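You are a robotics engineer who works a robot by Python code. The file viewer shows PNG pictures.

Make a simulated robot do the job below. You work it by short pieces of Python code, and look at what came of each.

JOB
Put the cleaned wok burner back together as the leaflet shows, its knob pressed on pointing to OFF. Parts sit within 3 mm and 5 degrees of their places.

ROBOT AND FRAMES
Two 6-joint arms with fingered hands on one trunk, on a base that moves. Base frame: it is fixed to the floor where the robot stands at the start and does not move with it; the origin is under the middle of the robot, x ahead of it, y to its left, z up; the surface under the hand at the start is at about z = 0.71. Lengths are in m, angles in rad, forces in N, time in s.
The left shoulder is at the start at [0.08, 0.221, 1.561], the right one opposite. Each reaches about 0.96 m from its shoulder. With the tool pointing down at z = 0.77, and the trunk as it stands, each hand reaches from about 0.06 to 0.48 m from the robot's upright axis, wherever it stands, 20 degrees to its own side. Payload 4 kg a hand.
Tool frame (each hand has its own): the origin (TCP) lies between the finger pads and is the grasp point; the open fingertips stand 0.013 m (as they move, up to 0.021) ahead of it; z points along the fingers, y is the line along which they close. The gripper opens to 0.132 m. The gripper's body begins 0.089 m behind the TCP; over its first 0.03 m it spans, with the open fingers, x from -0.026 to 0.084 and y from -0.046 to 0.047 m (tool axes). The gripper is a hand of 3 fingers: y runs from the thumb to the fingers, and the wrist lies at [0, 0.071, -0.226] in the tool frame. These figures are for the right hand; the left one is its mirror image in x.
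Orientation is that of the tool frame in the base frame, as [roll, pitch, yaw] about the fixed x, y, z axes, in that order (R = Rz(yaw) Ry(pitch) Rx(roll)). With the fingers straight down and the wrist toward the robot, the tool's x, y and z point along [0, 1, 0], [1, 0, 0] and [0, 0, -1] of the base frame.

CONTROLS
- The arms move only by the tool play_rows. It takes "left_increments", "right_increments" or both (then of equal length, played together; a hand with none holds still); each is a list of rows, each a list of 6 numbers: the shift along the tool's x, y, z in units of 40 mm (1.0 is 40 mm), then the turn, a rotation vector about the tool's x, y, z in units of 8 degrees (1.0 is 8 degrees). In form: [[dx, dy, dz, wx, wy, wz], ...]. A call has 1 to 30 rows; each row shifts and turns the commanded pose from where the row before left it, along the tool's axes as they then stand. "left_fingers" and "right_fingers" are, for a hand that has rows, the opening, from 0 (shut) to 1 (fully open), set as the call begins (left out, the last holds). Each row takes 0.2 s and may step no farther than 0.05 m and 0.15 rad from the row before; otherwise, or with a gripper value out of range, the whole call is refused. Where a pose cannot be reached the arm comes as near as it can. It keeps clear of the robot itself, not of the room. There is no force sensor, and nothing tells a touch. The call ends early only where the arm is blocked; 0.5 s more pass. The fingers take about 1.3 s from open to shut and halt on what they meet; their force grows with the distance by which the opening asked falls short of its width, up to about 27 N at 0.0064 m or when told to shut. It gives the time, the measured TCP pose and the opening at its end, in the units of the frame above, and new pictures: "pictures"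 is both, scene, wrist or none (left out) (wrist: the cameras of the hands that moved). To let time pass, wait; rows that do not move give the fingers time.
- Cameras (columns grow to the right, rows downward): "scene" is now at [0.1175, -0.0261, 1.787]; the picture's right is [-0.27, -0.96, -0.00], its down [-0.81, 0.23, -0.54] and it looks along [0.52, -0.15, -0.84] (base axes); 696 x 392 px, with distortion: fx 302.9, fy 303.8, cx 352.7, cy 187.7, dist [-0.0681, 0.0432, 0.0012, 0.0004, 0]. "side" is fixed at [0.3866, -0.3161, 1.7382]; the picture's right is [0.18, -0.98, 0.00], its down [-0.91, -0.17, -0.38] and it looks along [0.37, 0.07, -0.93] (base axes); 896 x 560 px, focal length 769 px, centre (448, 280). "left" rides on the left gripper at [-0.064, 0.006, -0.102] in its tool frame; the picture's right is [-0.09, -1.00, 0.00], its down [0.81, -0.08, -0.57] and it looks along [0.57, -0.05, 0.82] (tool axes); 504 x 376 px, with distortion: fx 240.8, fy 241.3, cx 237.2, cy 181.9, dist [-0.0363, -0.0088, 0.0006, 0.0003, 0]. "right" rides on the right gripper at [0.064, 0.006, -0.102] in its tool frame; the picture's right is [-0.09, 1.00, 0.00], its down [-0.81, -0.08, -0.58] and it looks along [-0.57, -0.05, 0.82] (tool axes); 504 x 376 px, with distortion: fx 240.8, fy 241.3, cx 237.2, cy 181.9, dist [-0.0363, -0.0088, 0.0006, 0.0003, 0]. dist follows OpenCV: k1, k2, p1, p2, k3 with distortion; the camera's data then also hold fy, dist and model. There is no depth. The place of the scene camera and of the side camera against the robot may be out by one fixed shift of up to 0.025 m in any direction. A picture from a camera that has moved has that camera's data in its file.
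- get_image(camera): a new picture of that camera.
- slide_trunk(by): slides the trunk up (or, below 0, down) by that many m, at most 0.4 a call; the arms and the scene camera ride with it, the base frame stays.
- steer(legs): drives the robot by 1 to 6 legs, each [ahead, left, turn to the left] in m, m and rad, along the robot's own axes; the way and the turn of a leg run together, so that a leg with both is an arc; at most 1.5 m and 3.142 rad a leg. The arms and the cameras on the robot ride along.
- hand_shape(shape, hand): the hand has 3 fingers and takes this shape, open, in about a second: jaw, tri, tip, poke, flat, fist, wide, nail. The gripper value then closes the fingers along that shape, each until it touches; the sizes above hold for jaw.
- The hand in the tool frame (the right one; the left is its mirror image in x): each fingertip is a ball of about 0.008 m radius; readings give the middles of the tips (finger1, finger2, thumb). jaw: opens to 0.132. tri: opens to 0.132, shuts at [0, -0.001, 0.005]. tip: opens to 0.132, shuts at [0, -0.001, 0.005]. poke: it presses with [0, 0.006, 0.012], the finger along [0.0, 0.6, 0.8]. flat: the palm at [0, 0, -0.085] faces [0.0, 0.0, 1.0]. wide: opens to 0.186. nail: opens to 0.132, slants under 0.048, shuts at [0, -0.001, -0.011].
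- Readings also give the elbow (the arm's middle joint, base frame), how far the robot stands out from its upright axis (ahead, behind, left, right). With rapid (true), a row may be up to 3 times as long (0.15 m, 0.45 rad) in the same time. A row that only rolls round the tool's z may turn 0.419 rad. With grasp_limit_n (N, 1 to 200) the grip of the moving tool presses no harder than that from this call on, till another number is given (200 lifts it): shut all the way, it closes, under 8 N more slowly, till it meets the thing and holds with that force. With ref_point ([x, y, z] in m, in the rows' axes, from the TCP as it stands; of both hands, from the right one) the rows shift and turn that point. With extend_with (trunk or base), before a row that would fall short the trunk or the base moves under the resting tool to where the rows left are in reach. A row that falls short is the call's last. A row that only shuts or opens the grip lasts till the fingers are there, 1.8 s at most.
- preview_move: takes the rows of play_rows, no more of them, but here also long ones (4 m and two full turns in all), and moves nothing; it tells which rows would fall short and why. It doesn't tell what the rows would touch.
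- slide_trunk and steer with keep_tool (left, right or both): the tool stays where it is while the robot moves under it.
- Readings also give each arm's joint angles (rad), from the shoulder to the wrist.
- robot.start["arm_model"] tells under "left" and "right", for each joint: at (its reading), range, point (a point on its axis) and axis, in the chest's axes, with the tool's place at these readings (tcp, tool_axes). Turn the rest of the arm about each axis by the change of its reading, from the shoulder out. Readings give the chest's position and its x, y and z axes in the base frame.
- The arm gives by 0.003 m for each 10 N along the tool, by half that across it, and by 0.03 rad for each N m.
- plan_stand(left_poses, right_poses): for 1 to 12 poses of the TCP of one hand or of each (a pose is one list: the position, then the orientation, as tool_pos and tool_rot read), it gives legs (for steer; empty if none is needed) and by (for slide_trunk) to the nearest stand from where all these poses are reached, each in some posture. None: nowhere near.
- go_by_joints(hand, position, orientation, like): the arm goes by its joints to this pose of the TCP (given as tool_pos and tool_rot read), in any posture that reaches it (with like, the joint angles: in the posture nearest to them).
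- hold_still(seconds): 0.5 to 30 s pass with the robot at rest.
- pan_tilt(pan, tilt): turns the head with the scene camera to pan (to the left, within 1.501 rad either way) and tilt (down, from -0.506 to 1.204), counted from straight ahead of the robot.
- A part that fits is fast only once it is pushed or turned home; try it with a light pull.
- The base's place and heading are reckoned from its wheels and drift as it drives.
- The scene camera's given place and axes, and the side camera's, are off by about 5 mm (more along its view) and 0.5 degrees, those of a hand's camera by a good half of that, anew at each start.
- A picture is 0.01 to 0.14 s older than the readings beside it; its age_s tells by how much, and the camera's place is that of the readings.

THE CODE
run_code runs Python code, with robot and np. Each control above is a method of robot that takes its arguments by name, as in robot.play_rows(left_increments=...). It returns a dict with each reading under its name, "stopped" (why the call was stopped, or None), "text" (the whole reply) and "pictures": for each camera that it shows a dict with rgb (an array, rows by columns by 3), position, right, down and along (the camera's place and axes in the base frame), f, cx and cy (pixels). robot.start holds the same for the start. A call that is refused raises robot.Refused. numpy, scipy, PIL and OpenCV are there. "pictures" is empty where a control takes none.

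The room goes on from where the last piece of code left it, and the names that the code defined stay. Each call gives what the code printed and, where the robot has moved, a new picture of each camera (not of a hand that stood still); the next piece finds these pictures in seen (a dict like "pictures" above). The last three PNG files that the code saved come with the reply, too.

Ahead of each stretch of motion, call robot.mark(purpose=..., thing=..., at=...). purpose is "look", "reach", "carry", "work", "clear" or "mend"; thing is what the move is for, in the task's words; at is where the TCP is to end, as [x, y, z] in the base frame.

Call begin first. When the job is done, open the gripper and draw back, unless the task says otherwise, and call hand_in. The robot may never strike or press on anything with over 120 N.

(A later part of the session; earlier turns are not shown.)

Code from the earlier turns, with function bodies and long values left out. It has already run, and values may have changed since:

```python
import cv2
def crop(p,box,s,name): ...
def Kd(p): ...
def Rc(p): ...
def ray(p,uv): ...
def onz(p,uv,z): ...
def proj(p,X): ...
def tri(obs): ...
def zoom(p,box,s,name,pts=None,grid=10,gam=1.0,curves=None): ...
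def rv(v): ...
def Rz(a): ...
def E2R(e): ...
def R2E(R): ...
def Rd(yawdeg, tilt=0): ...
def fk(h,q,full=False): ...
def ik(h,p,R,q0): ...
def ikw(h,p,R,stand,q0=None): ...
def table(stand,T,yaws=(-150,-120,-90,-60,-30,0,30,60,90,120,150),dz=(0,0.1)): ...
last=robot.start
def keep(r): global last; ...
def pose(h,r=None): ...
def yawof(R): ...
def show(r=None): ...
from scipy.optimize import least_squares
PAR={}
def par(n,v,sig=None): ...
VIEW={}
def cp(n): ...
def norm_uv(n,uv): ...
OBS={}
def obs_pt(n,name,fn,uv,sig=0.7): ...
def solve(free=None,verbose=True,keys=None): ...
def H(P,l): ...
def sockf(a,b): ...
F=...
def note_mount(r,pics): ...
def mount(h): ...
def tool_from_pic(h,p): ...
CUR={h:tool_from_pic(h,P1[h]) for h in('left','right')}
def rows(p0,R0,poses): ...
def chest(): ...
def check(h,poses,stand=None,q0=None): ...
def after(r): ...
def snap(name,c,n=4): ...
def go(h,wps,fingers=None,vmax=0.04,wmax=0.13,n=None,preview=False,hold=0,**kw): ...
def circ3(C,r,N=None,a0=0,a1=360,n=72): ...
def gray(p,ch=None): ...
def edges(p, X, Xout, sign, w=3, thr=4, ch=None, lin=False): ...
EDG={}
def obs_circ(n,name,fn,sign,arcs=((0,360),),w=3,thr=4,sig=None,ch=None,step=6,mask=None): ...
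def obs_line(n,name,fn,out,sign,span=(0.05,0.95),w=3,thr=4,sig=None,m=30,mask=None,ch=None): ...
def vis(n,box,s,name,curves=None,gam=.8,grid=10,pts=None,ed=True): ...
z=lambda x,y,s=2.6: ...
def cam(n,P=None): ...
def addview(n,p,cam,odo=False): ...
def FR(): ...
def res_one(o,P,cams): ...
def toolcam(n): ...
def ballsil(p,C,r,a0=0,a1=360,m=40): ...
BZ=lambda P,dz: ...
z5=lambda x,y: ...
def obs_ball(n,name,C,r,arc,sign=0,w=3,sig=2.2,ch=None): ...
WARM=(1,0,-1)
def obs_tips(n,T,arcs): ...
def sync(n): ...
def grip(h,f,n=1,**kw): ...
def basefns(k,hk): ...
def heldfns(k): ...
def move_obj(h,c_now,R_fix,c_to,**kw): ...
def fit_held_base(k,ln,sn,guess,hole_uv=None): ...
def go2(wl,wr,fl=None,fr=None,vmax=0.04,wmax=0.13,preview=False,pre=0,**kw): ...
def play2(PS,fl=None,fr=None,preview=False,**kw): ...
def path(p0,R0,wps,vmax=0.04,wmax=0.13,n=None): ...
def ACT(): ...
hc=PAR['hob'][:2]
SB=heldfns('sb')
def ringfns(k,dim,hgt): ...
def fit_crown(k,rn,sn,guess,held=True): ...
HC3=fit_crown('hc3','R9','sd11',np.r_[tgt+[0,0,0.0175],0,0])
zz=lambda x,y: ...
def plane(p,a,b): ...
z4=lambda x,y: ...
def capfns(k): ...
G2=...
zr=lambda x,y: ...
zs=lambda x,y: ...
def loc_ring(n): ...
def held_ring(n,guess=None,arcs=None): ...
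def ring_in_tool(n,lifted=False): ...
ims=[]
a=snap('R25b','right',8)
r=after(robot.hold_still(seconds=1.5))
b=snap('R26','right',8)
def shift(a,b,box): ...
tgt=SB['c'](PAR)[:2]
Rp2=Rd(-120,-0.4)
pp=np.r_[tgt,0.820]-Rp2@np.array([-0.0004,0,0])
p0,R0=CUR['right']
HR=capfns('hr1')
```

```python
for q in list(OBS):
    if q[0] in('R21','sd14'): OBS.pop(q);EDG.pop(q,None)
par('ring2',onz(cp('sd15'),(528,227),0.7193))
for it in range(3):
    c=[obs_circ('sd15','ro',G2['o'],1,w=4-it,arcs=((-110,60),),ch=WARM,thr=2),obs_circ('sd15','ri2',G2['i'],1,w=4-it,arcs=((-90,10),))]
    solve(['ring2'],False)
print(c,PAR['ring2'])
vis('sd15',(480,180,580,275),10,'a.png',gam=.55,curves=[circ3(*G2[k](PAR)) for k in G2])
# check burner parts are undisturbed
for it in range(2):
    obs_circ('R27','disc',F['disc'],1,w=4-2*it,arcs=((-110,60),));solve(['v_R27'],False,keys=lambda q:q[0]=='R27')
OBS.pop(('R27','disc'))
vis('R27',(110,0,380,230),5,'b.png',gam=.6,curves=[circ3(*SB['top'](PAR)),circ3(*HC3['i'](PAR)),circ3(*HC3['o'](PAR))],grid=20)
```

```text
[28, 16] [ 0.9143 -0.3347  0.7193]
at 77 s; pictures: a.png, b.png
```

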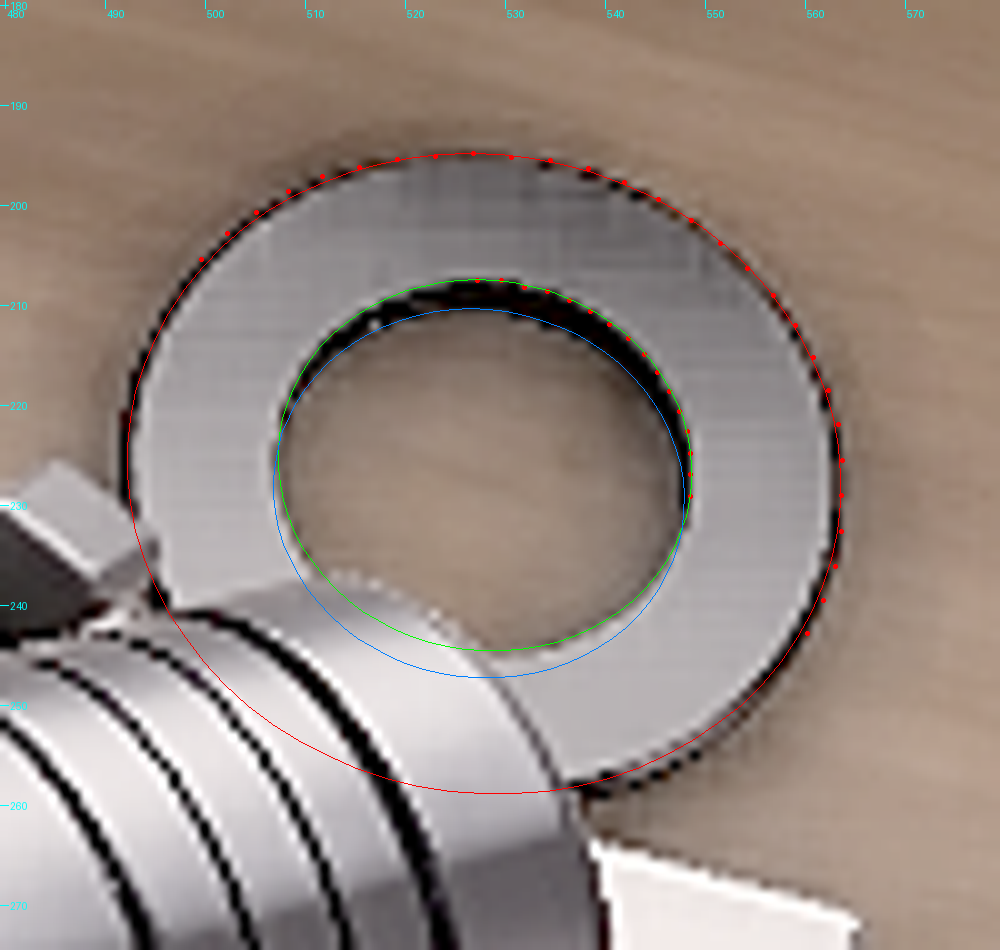

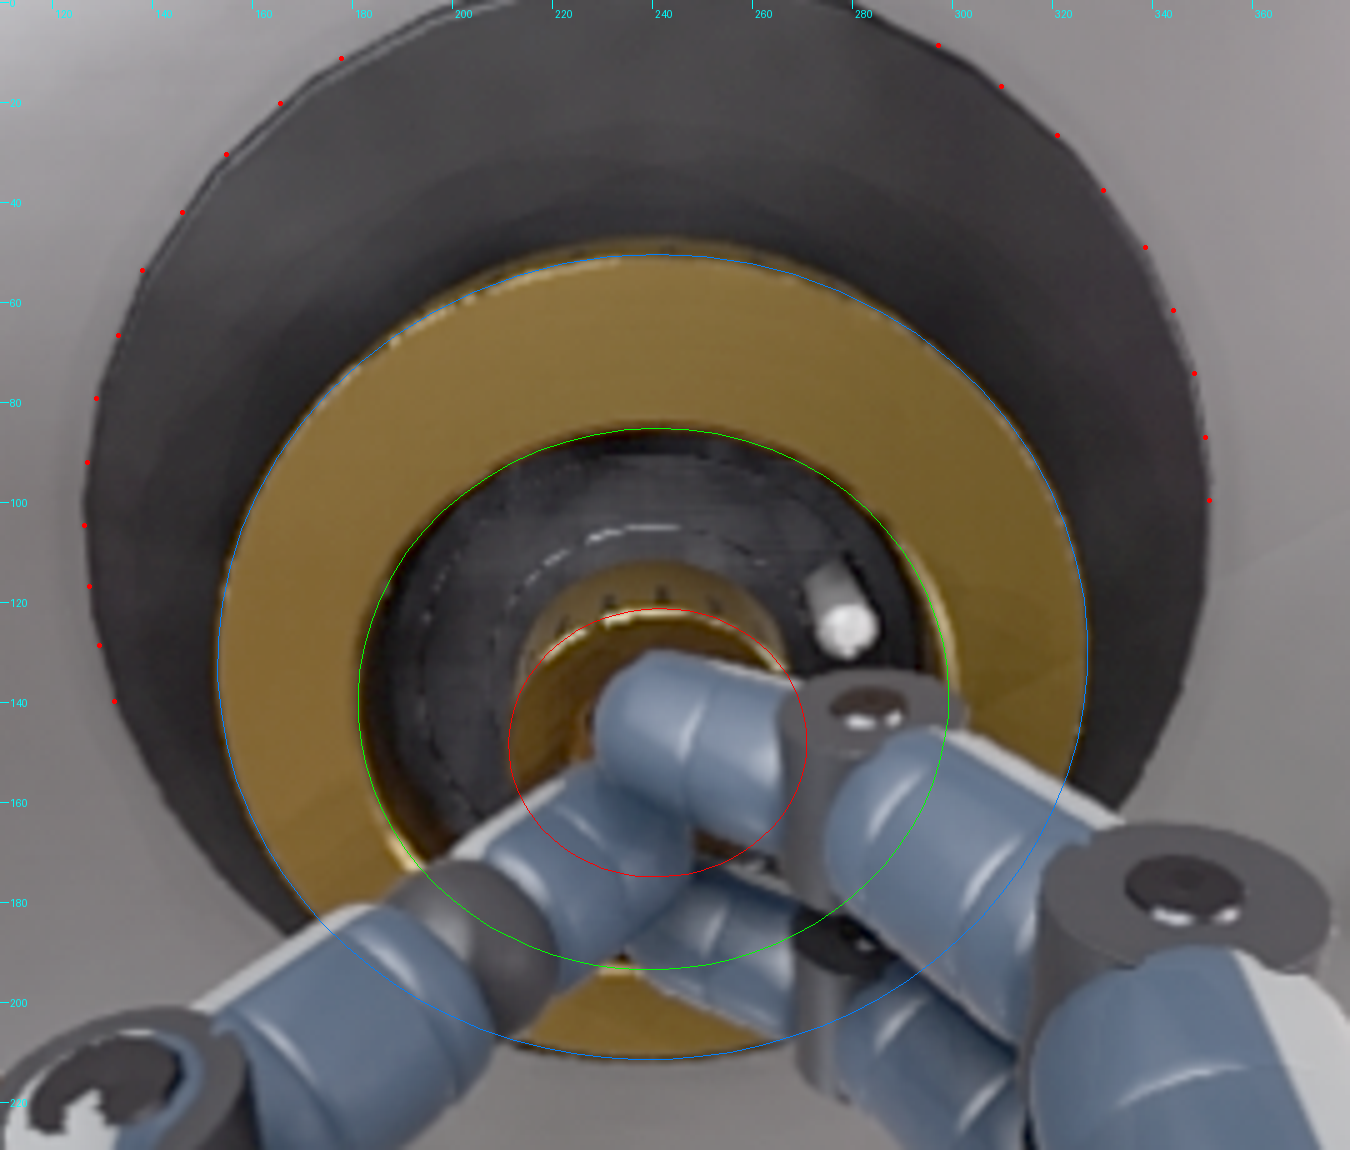

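```python
C=PAR['ring2'];Rg=Rd(-116,-0.8)
robot.mark(purpose='mend',thing='ring cap',at=[C[0],C[1],0.721])
go('right',[([0.82,-0.29,0.835],Rd(-118)),([0.905,-0.33,0.805],Rg),([C[0],C[1],0.742],Rg)],fingers=0.89)
snap('R28','right')
for it in range(3):
    c=[obs_circ('R28','ro',G2['o'],1,w=5-it,arcs=((-110,-75),(-30,20),(100,200)),ch=WARM,thr=1.5),obs_circ('R28','ri2',G2['i'],-1,w=5-it,arcs=((-90,30),),thr=1.5,ch=WARM)]
    solve(['ring2','v_R28'],False)
print(c,PAR['ring2'],PAR['v_R28'],sync('R28'))
vis('R28',(40,10,480,340),3.1,'b.png',gam=.55,curves=[circ3(*G2[k](PAR)) for k in G2],grid=20)
C=PAR['ring2'];pg=np.r_[C[:2],0.7232]
if last['right_grip_width']>0.112 and sum(c)>25:
    go('right',[(pg,Rg)],vmax=0.007)
    loc_ring('R29')
```

```text
right t 79.4 at [ 0.9148 -0.3357  0.7386] yaw -116.39 z [-0.0078 -0.0092 -0.9999] err mm [ 0.6 -1.  -3.4] w 0.1179
[28, 19] [ 0.9142 -0.3348  0.7193] [ 0.0009  0.0002 -0.0017  0.0005 -0.0002 -0.0003] (array([ 0.9158, -0.3354,  0.737 ]), array([[ 0.8956, -0.4448, -0.0076],
       [-0.4448, -0.8956, -0.0086],
       [-0.003 ,  0.0111, -0.9999]]))
right t 80.6 at [ 0.9121 -0.3347  0.7258] yaw -115.98 z [-0.009  -0.0084 -0.9999] err mm [-2.1  0.   2.6] w 0.1179
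[27, 17] [ 0.0012  0.0008 -0.002   0.0004 -0.0004 -0.0005] (array([ 0.9133, -0.3339,  0.7238]), array([[ 0.8987, -0.4386, -0.0086],
       [-0.4386, -0.8986, -0.0079],
       [-0.0043,  0.0109, -0.9999]])) [[0.0117, 0.0663, 0.0045], [-0.0123, 0.0668, 0.0051], [-0.0005, -0.0682, 0.0044]]
at 81 s; pictures: scene, right, side, b.png, a.png
```

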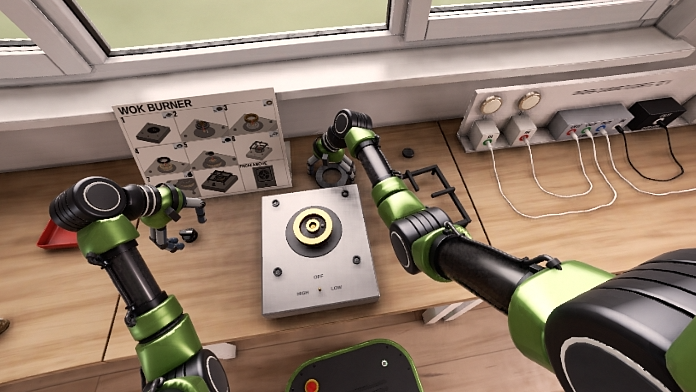

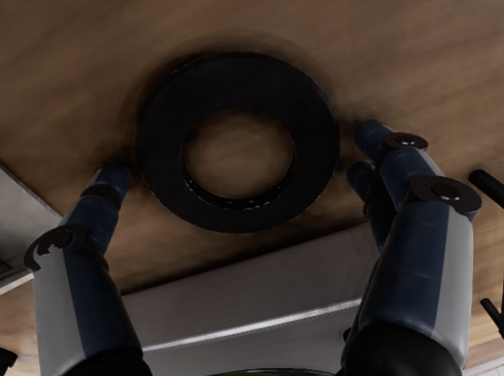

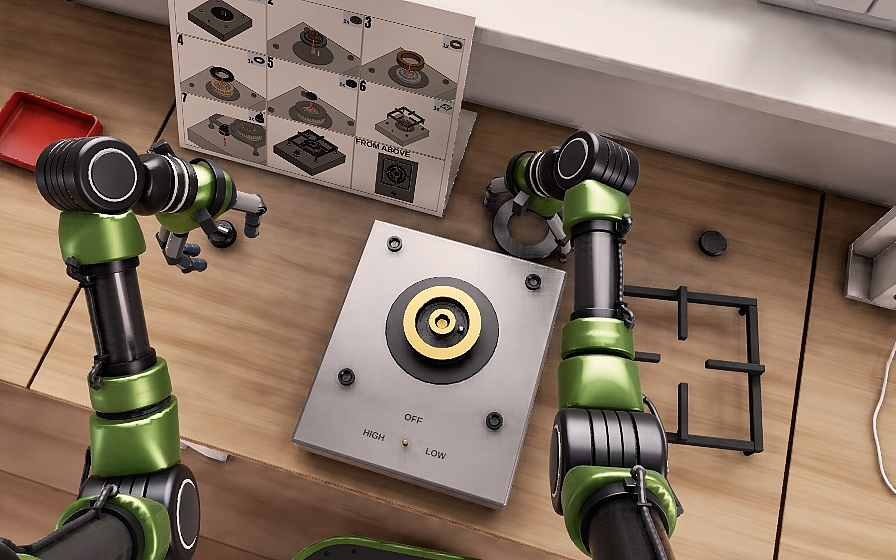

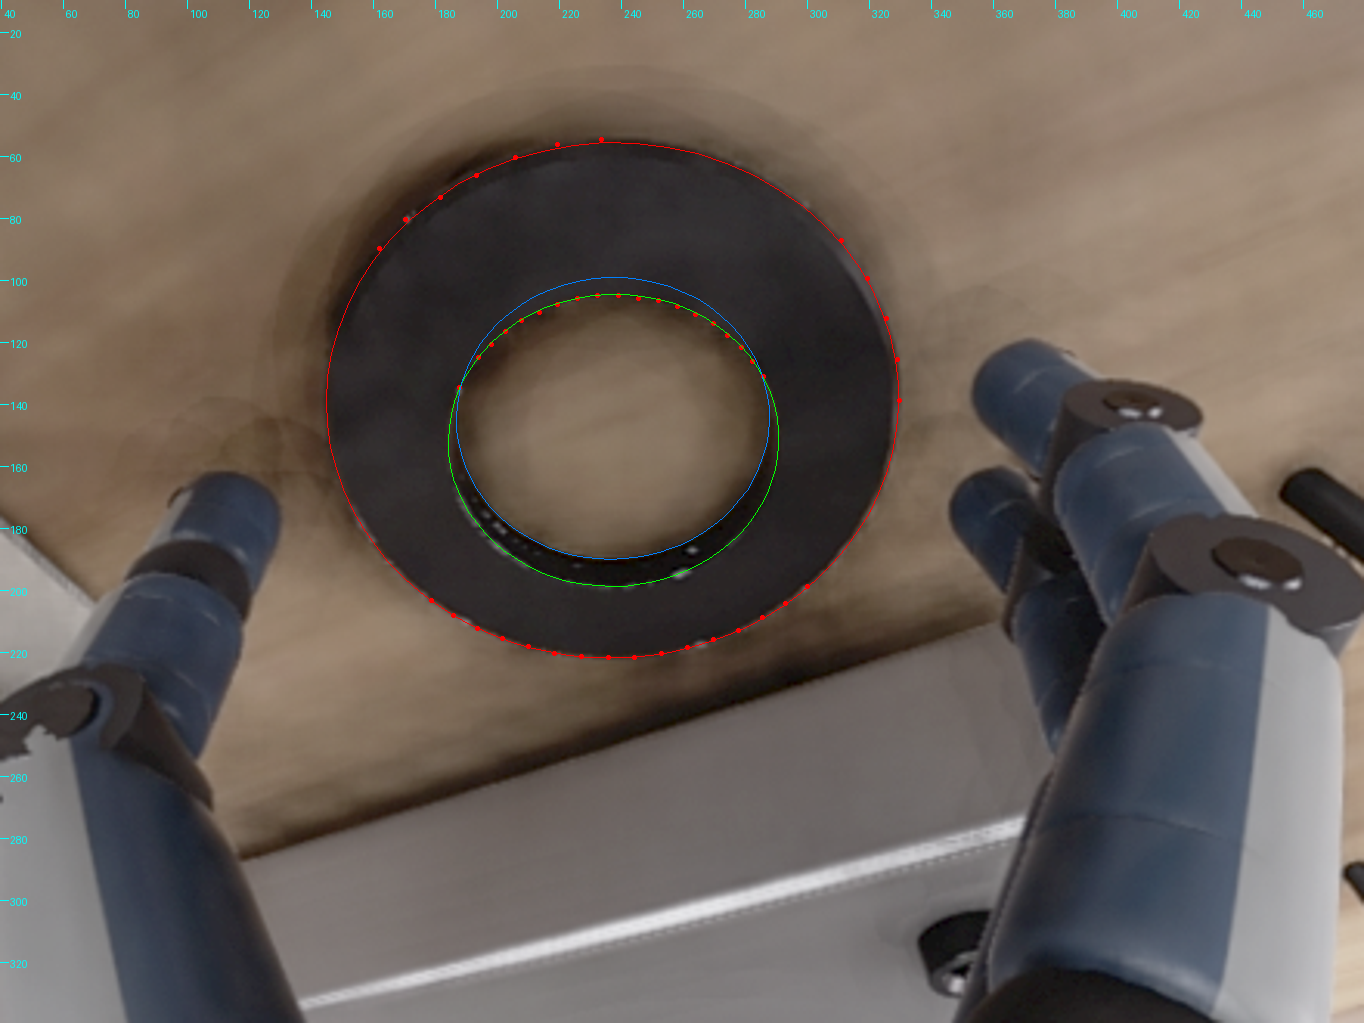

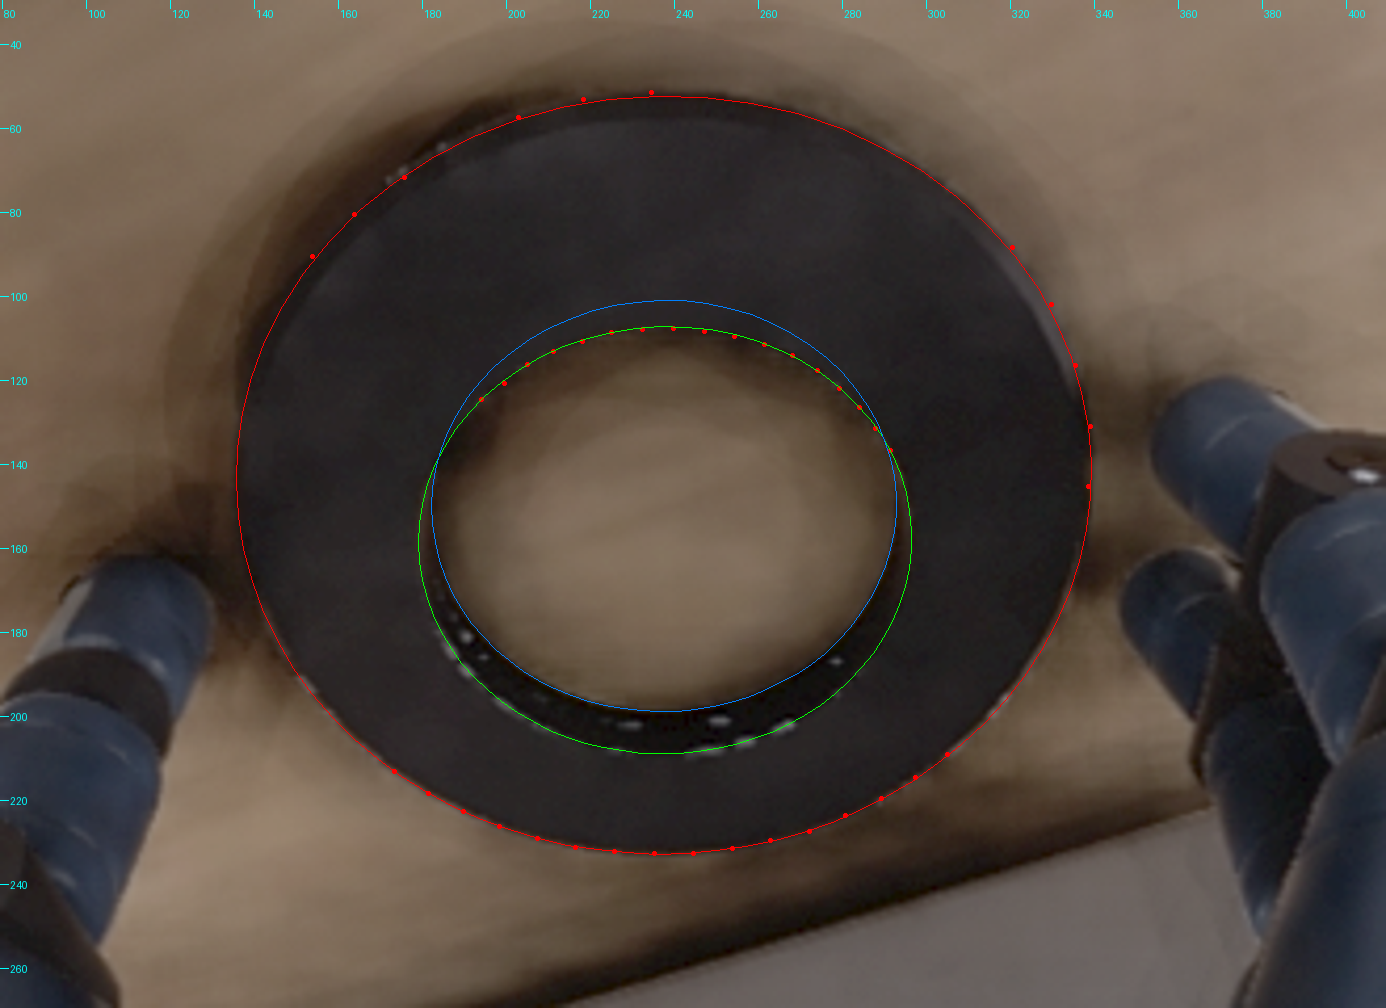

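```python
def ringT(n,show=False):
    # pose of the ring cap in the tool frame from edges that table shadows do not affect
    tc=toolcam(n);g=dict(tc);g['rgb']=(np.clip(np.log(VIEW[n]['p']['rgb'].astype(float)+10)*60-120,0,255))
    x=np.array([0,0,0.003,0,0.]);RT=0.0500
    def geo(x):
        N=rv([x[3],x[4],0])@np.array([0,0,1.]);C=x[:3]
        return [(C+0.0015*N,0.0522,N,((125,235),),1),(C,0.0304,N,((110,250),),1),(C,RT,N,((-35,15),),-1),(C,0.0304,N,((-60,60),),0)][:3]
    for it in range(3):
        E=[np.concatenate([edges(g,circ3(C,r,N,a,b,24),circ3(C,r*1.02,N,a,b,24),s,4 if it==0 else 2,2) for a,b in arcs]) for C,r,N,arcs,s in geo(x)]
        def f(x):
            out=[]
            for (C,r,N,_,_),e in zip(geo(x),E):
                if len(e)==0: continue
                v=ray(tc,e);t=((C-tc['position'])@N)/(v@N);out.append((np.linalg.norm(tc['position']+v*t[:,None]-C,axis=1)-r)/0.0002)
            # the ring is held between the tips: centre near x=0
            return np.r_[np.concatenate(out),x[3]/0.05,x[4]/0.02]
        x=least_squares(f,x,loss='soft_l1',x_scale=1e-3).x
    N=geo(x)[0][2];zt=x[2]-(N[1]*(-0.052))/N[2];zf=x[2]-(N[1]*0.052)/N[2]
    print(n,[len(e) for e in E],'centre mm',np.round(x[:3]*1000,2),'tilt',np.round(x[3:],4),'top z at thumb %.2f at fingers %.2f'%(zt*1000,zf*1000))
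    if show: zoom(VIEW[n]['p'],(80,30,410,270),4.2,'a.png',gam=.5,grid=20,pts=np.concatenate(E),curves=[proj(tc,circ3(C,r,N)) for C,r,N,_,_ in geo(x)])
    return x
r=after(robot.play_rows(right_increments=[[0.001/0.04,0,0.0012/0.04,0,0,0],[0]*6,[0]*6,[0]*6],right_fingers=0.0,grasp_limit_n=6,pictures='wrist'))
print(r['right_grip_width'],r['right_fingertips'],CUR['right'][0]);snap('R30','right',6)
r=after(robot.play_rows(right_increments=[[0,0,0.003/0.04,0,0,0]]*3,pictures='wrist'))
print(r['right_grip_width'],r['right_fingertips'],CUR['right'][0],CUR['right'][1][:,2]);snap('R31','right',6)
for n in('R12','R13','R14','R17','R22','R23','R24','R25b','R26','R29','R30','R31'): ringT(n,n=='R31')
```

```text
0.097 [[0.012, 0.0564, 0.0059], [-0.0119, 0.0573, 0.0053], [0.0002, -0.0592, 0.0045]] [ 0.9142 -0.3351  0.725 ]
0.0965 [[0.0123, 0.0566, 0.005], [-0.0119, 0.0573, 0.0053], [0.0002, -0.0592, 0.0045]] [ 0.9148 -0.3339  0.7226] [-0.0047 -0.0077 -1.    ]
R12 [24, 24, 11] centre mm [1.74 1.24 2.29] tilt [ 0.0155 -0.0017] top z at thumb 1.49 at fingers 3.10
R13 [24, 24, 17] centre mm [1.68 0.21 2.04] tilt [ 0.0164 -0.0052] top z at thumb 1.18 at fingers 2.89
R14 [24, 24, 1] centre mm [-0.42  1.62  4.89] tilt [ 0.0277 -0.0072] top z at thumb 3.45 at fingers 6.34
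R17 [24, 24, 21] centre mm [-1.06  0.68  2.27] tilt [ 0.013  -0.0167] top z at thumb 1.59 at fingers 2.95
R22 [24, 24, 21] centre mm [-0.76  0.8   5.05] tilt [ 0.0151 -0.0137] top z at thumb 4.27 at fingers 5.84
R23 [24, 24, 22] centre mm [0.1  0.33 3.39] tilt [ 0.0155 -0.0152] top z at thumb 2.58 at fingers 4.19
R24 [24, 24, 21] centre mm [-0.04  0.31  2.62] tilt [ 0.0178 -0.0121] top z at thumb 1.70 at fingers 3.55
R25b [24, 23, 21] centre mm [-0.19  0.12  4.5 ] tilt [ 0.0118 -0.0246] top z at thumb 3.88 at fingers 5.11
R26 [24, 22, 20] centre mm [-0.23 -0.01  4.56] tilt [ 0.0088 -0.0255] top z at thumb 4.10 at fingers 5.02
R29 [24, 24, 24] centre mm [1.51 0.48 5.24] tilt [ 0.0156 -0.0151] top z at thumb 4.43 at fingers 6.06
R30 [24, 24, 23] centre mm [ 0.13 -0.4   4.59] tilt [ 0.0139 -0.0149] top z at thumb 3.87 at fingers 5.31
R31 [24, 24, 18] centre mm [-0.39  0.37  3.32] tilt [ 0.0165 -0.0256] top z at thumb 2.46 at fingers 4.17
at 83 s; pictures: scene, right, side, a.png
```

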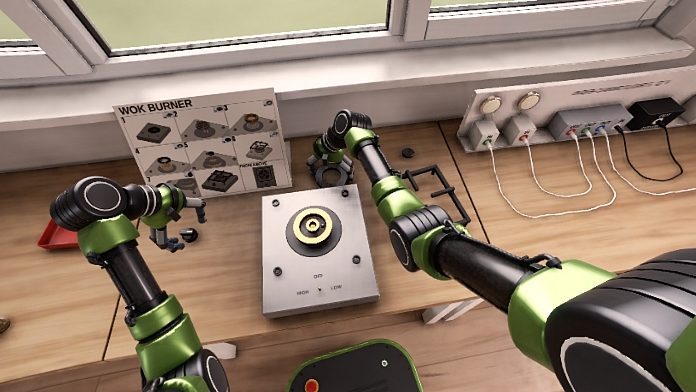

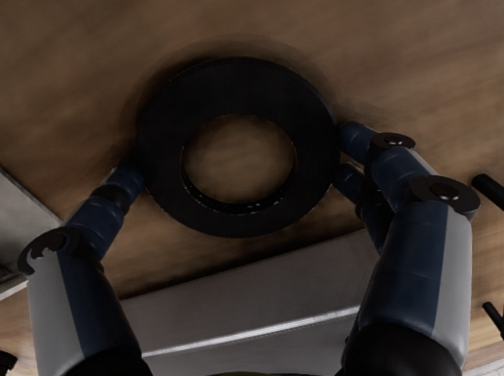

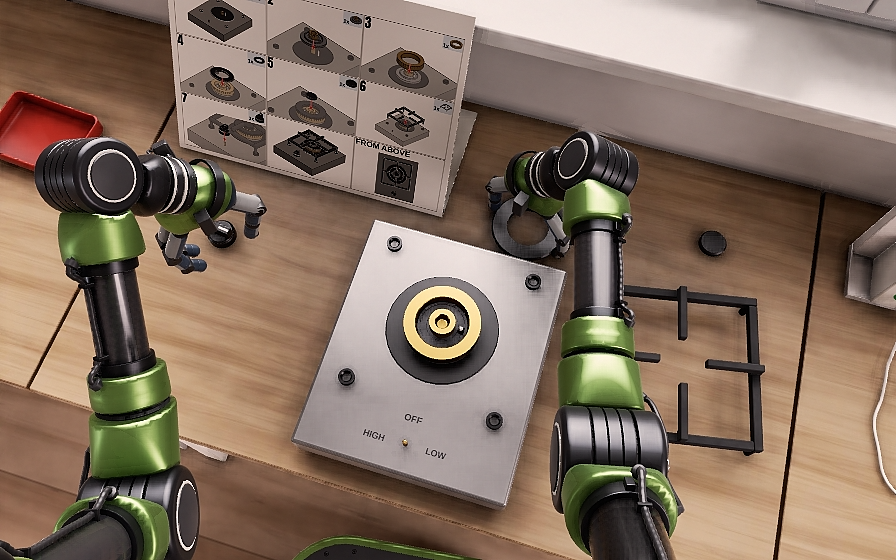

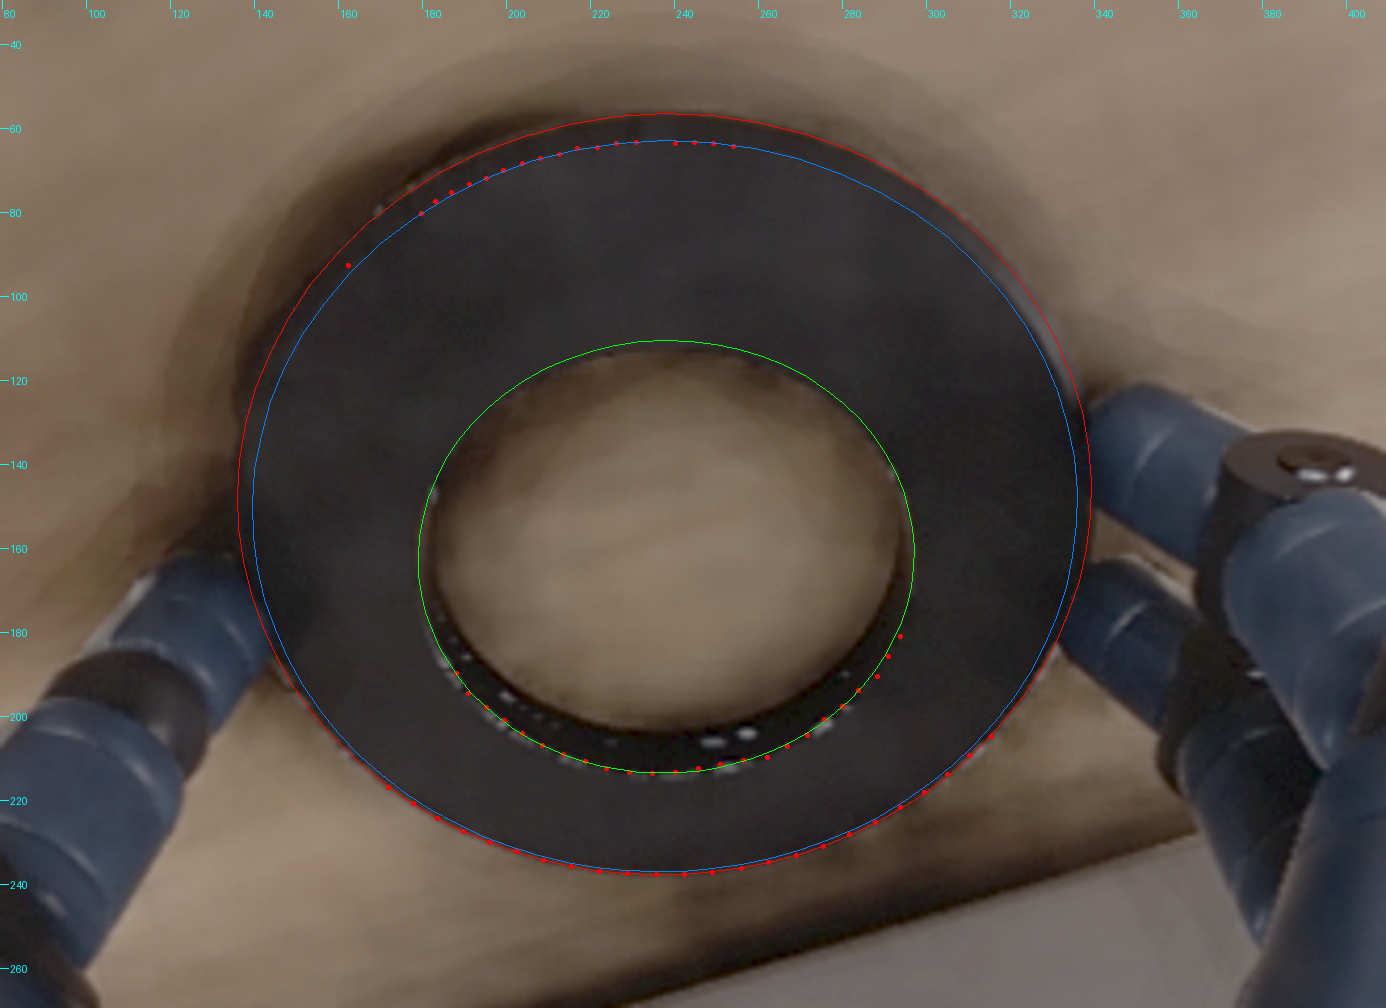

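```python
ref=VIEW['R23']['p']
def gsh(a,b,box):
    def f(p):
        c=p['rgb'].astype(float)+6;g=(c[...,2]-c[...,0])/c.sum(2);g=np.clip(g,0.0,0.08);return g[box[1]:box[3],box[0]:box[2]].astype(np.float32)*10
    M=np.eye(2,3,dtype=np.float32)
    try: cc,M=cv2.findTransformECC(f(a),f(b),M,cv2.MOTION_TRANSLATION,(3,100,1e-6),None,3)
    except Exception as e: return None
    return np.round(M[:,2],1)
for n in('R13','R14','R18','R24','R25b','R30','R31'):
    p=VIEW[n]['p'];print(n,'thumb tip',gsh(ref,p,(100,155,132,200)),'thumb joint',shift(ref,p,(90,182,130,215)),'knuckle',shift(ref,p,(20,222,85,275)),'f1 tip',gsh(ref,p,(342,112,368,160)),'f1 joint',shift(ref,p,(368,130,412,160)))
ims=[]
for n in('R23','R24','R25b','R30','R31'):
    a=VIEW[n]['p']['rgb'];ims.append(np.concatenate([a[45:75,215:260],a[100:125,215:260],a[192:245,215:260]],0))
zoom(np.concatenate(ims,1),(0,0,225,108),6.5,'a.png',gam=.4,grid=10)
vis('R4',(295,0,440,45),10,'b.png',gam=.4,ed=False)
vis('R5',(305,0,504,55),7.5,'c.png',gam=.35,ed=False)
```

```text
R13 thumb tip [-4.8 -1.1] thumb joint [-3.98  0.34] knuckle [-1.72  0.4 ] f1 tip [4.  0.7] f1 joint [1.92 0.13]
R14 thumb tip [-0.6 -0.8] thumb joint [-0.4  -0.14] knuckle [-0.71  0.03] f1 tip [-0.1 -0.9] f1 joint [0.15 0.11]
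R18 thumb tip [-4.1  0.5] thumb joint [-3.59  1.37] knuckle [-3.57  1.64] f1 tip [ 8.3 -1. ] f1 joint [7.07 0.28]
R24 thumb tip [0.3 0.2] thumb joint [-0.    0.15] knuckle [-0.21  0.17] f1 tip [-0.5  0.1] f1 joint [-0.97 -0.15]
R25b thumb tip [ 0.2 -0.4] thumb joint [0.25 0.18] knuckle [-0.12  0.14] f1 tip [-1.1 -0.4] f1 joint [-1.35 -0.18]
R30 thumb tip [-2.6 -0.5] thumb joint [-1.68  0.74] knuckle [-1.67  0.81] f1 tip [-2.7 -0.3] f1 joint [-1.38  0.03]
R31 thumb tip [-2.1 -0.1] thumb joint [-1.25  0.77] knuckle [-2.25  1.14] f1 tip [-1.5 -0.5] f1 joint [0.61 0.22]
at 83 s; pictures: a.png, b.png, c.png
```

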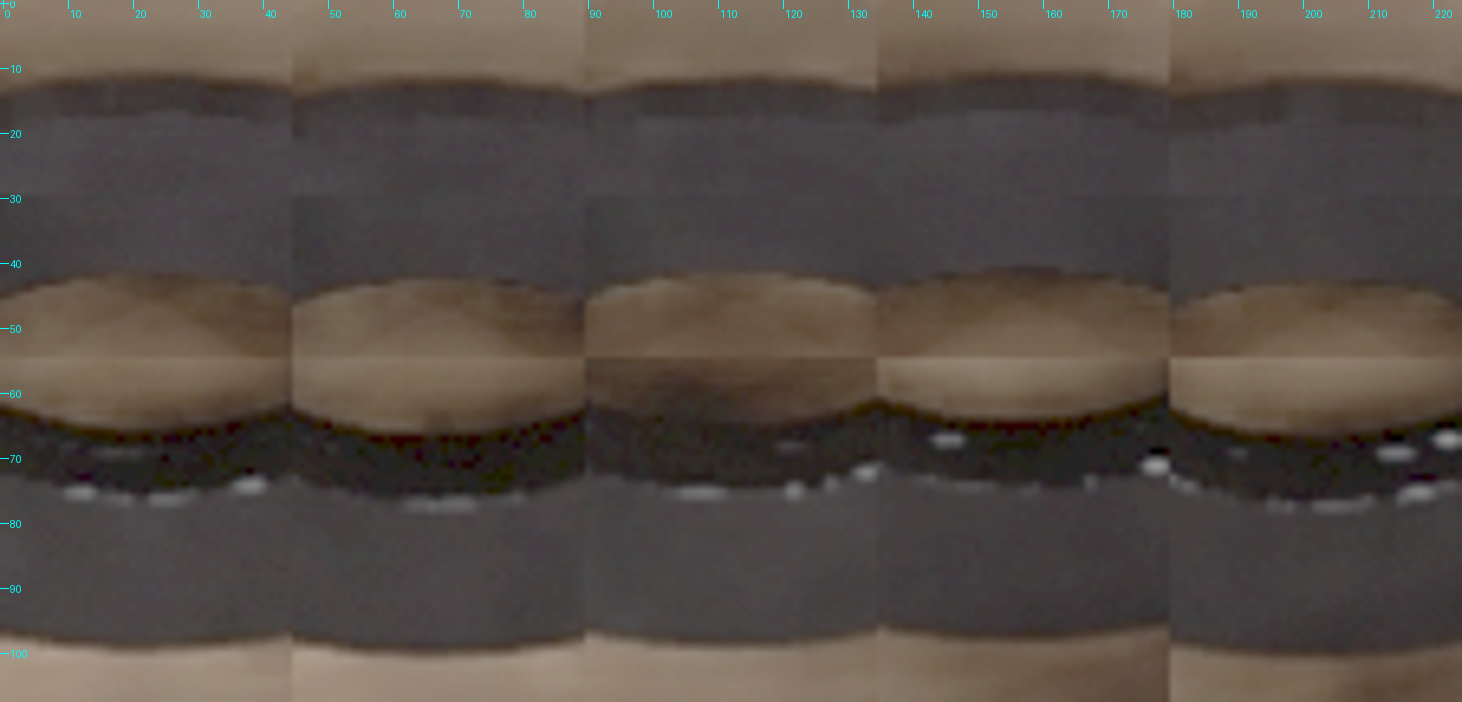

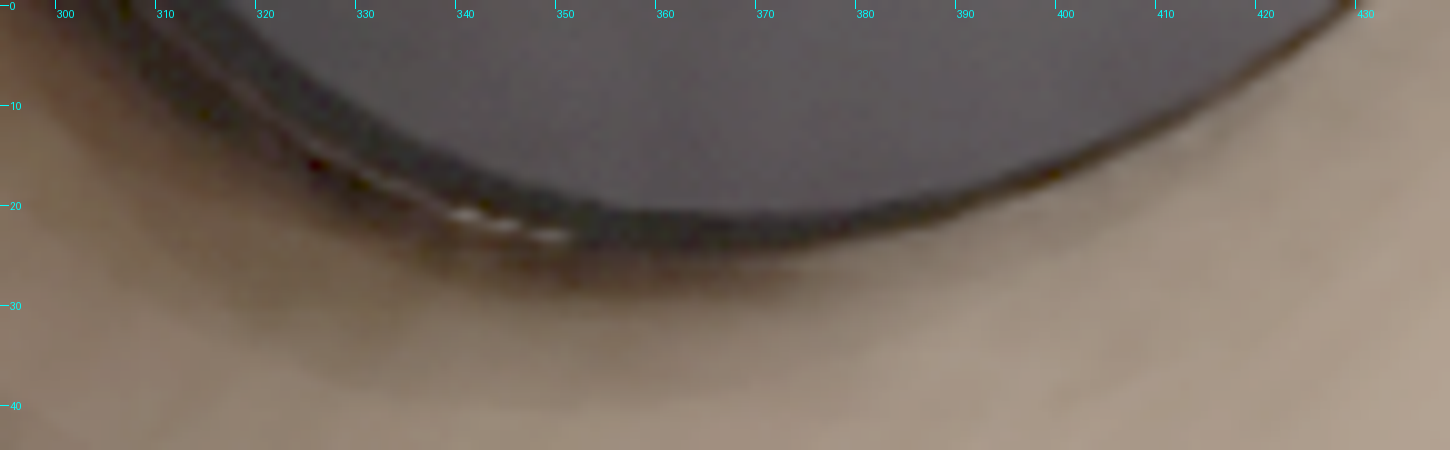

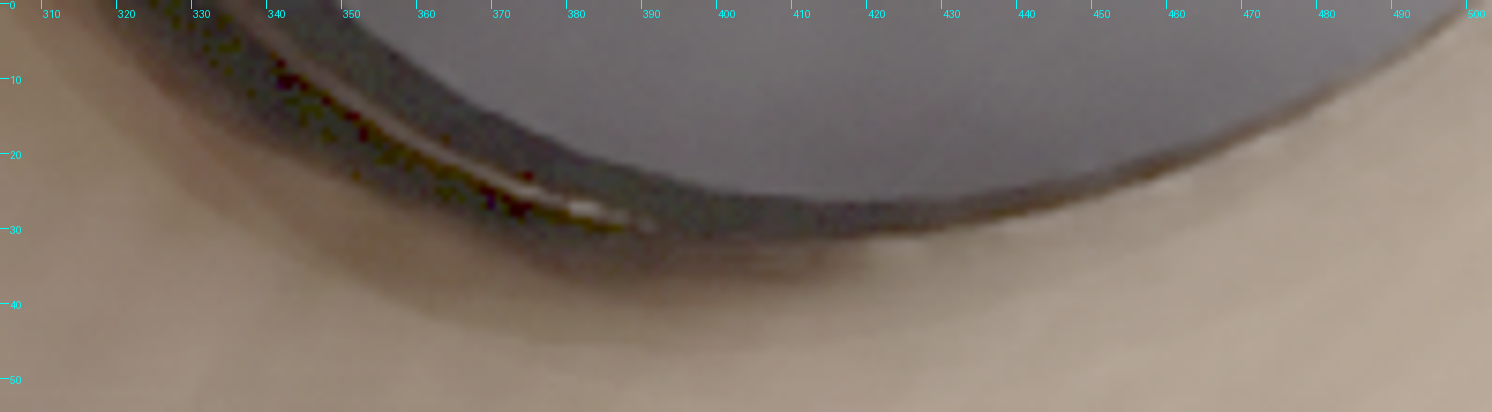

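```python
robot.mark(purpose='carry',thing='ring cap',at=[hc[0],hc[1],0.805])
r=after(robot.play_rows(right_increments=[[0,0,-d/40,0,0,0] for d in(2,1.5,1,.5,.4,.4,.3,.3,.3,.3)],right_fingers=0.0,grasp_limit_n=10,pictures='wrist'))
print(r['right_grip_width'],r['right_fingertips'],CUR['right'][0],r['right_tool_pos']);snap('R32','right',6);ringT('R32')
r=after(robot.play_rows(right_increments=[[0,0,-d/40,0,0,0] for d in(.3,.3,.3,.3,.3,.3,.4,.5,.7,1,1.5,1.5,1)],pictures='wrist'))
print(r['right_grip_width'],r['right_fingertips'],CUR['right'][0],r['right_tool_pos']);snap('R33','right',6);ringT('R33',True)
ims=[]
for n in('R25b','R30','R31','R32','R33'):
    a=VIEW[n]['p']['rgb'];ims.append(np.concatenate([a[45:75,215:260],a[100:125,215:260],a[192:245,215:260]],0))
zoom(np.concatenate(ims,1),(0,0,225,108),6.5,'b.png',gam=.4,grid=10)
```

```text
0.0967 [[0.0121, 0.0563, 0.0053], [-0.0119, 0.0573, 0.0053], [0.0002, -0.0592, 0.0045]] [ 0.9151 -0.3358  0.725 ] [0.9136, -0.3342, 0.7244]
R32 [24, 24, 18] centre mm [-0.19  0.1   4.16] tilt [ 0.0154 -0.0224] top z at thumb 3.35 at fingers 4.96
0.0869 [[0.0119, 0.0503, 0.0049], [-0.0123, 0.05, 0.0046], [-0.0004, -0.0535, 0.0044]] [ 0.9135 -0.3342  0.7308] [0.9143, -0.3343, 0.7317]
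R33 [6, 6, 15] centre mm [0.48 2.45 5.27] tilt [ 0.0557 -0.0279] top z at thumb 2.36 at fingers 8.17
at 88 s; pictures: scene, right, side, a.png, b.png
```

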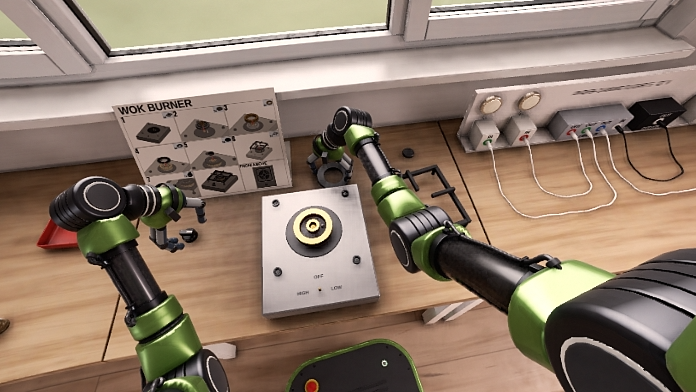

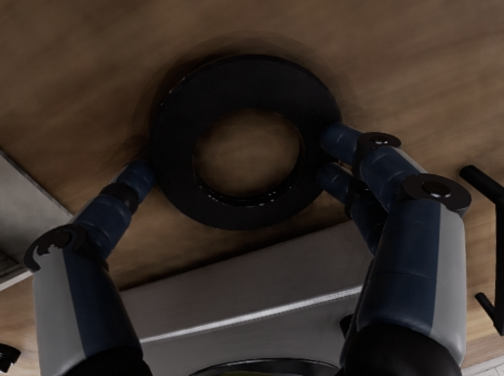

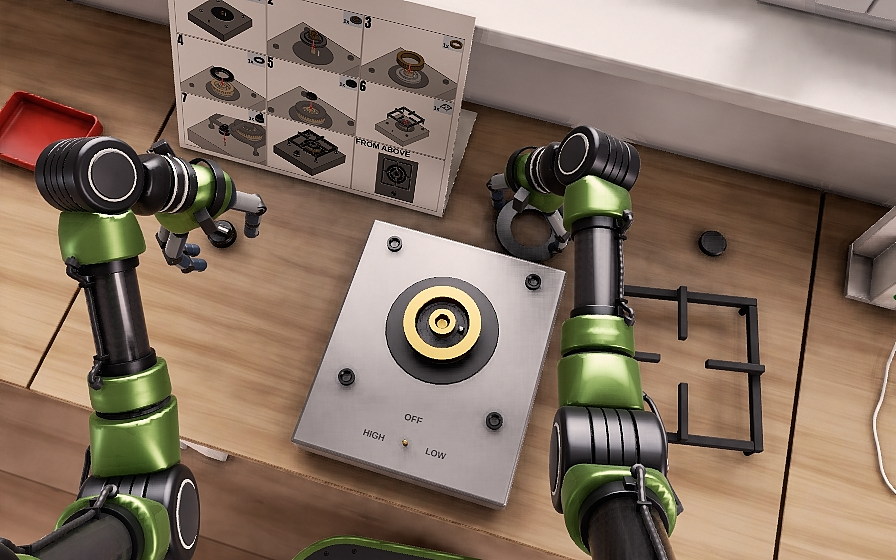

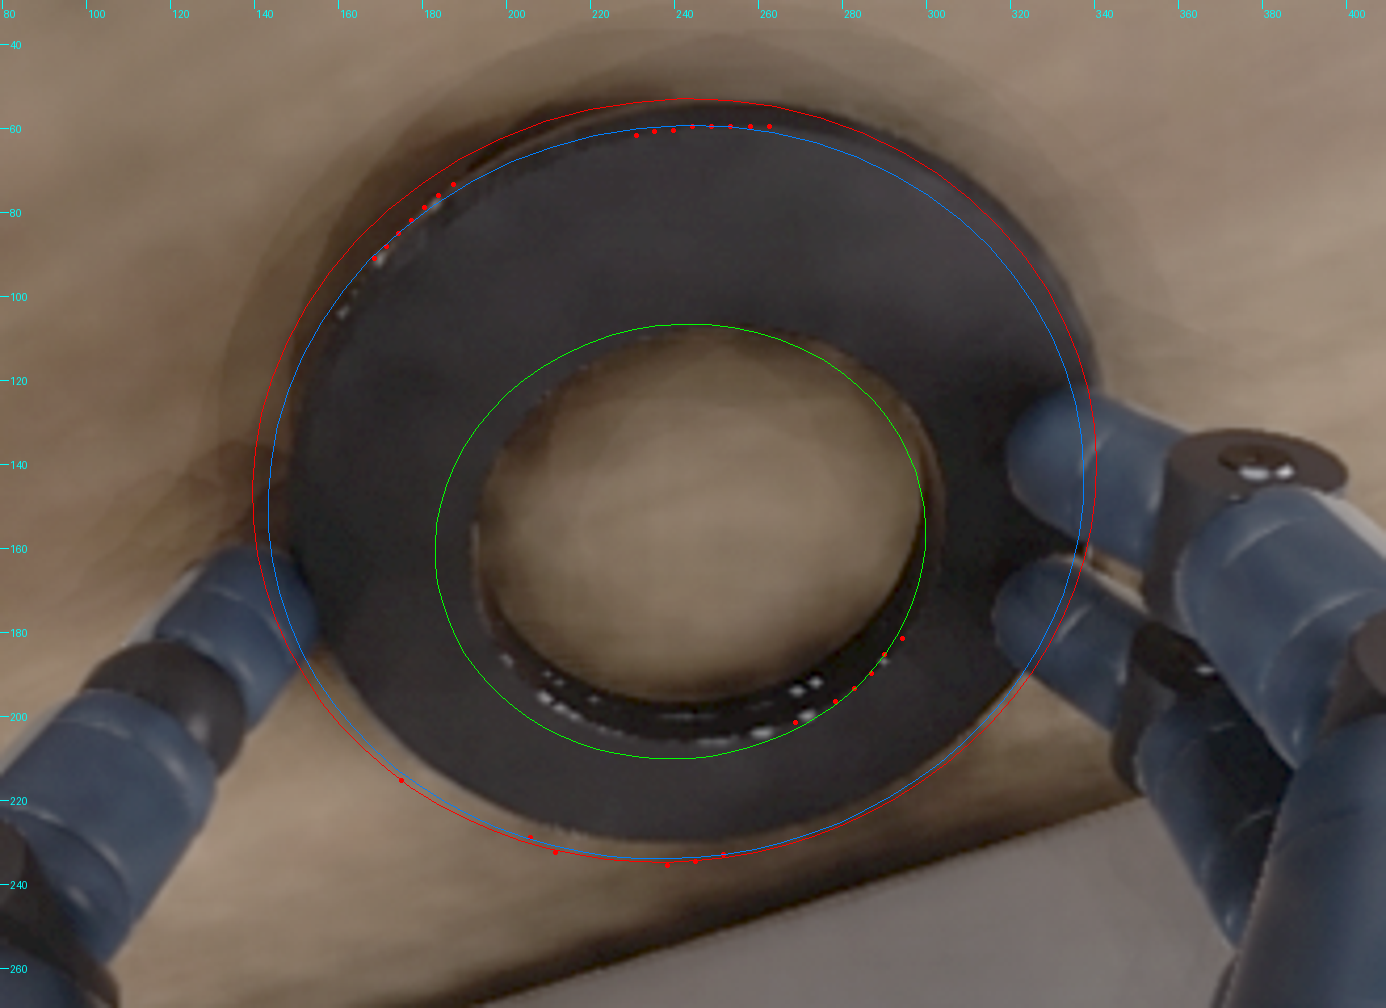

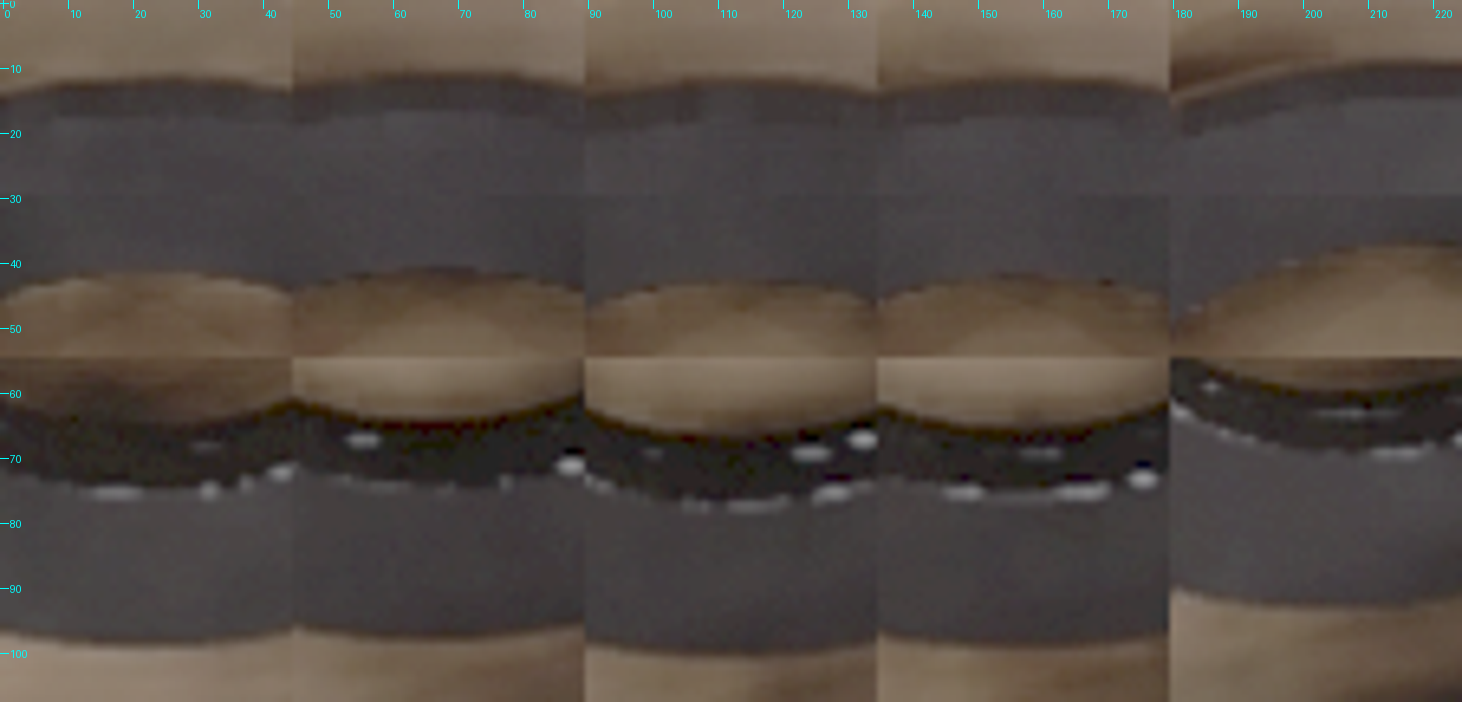

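```python
import inspect
from PIL import Image
for c in ['side','right','scene']:
    r=robot.get_image(camera=c)
    Image.fromarray(r['pictures'][c]['rgb']).save(f'now_{c}.png')
print(r['text'])
```

```text
taken
at 88 s; pictures: now_side.png, now_right.png, now_scene.png
```

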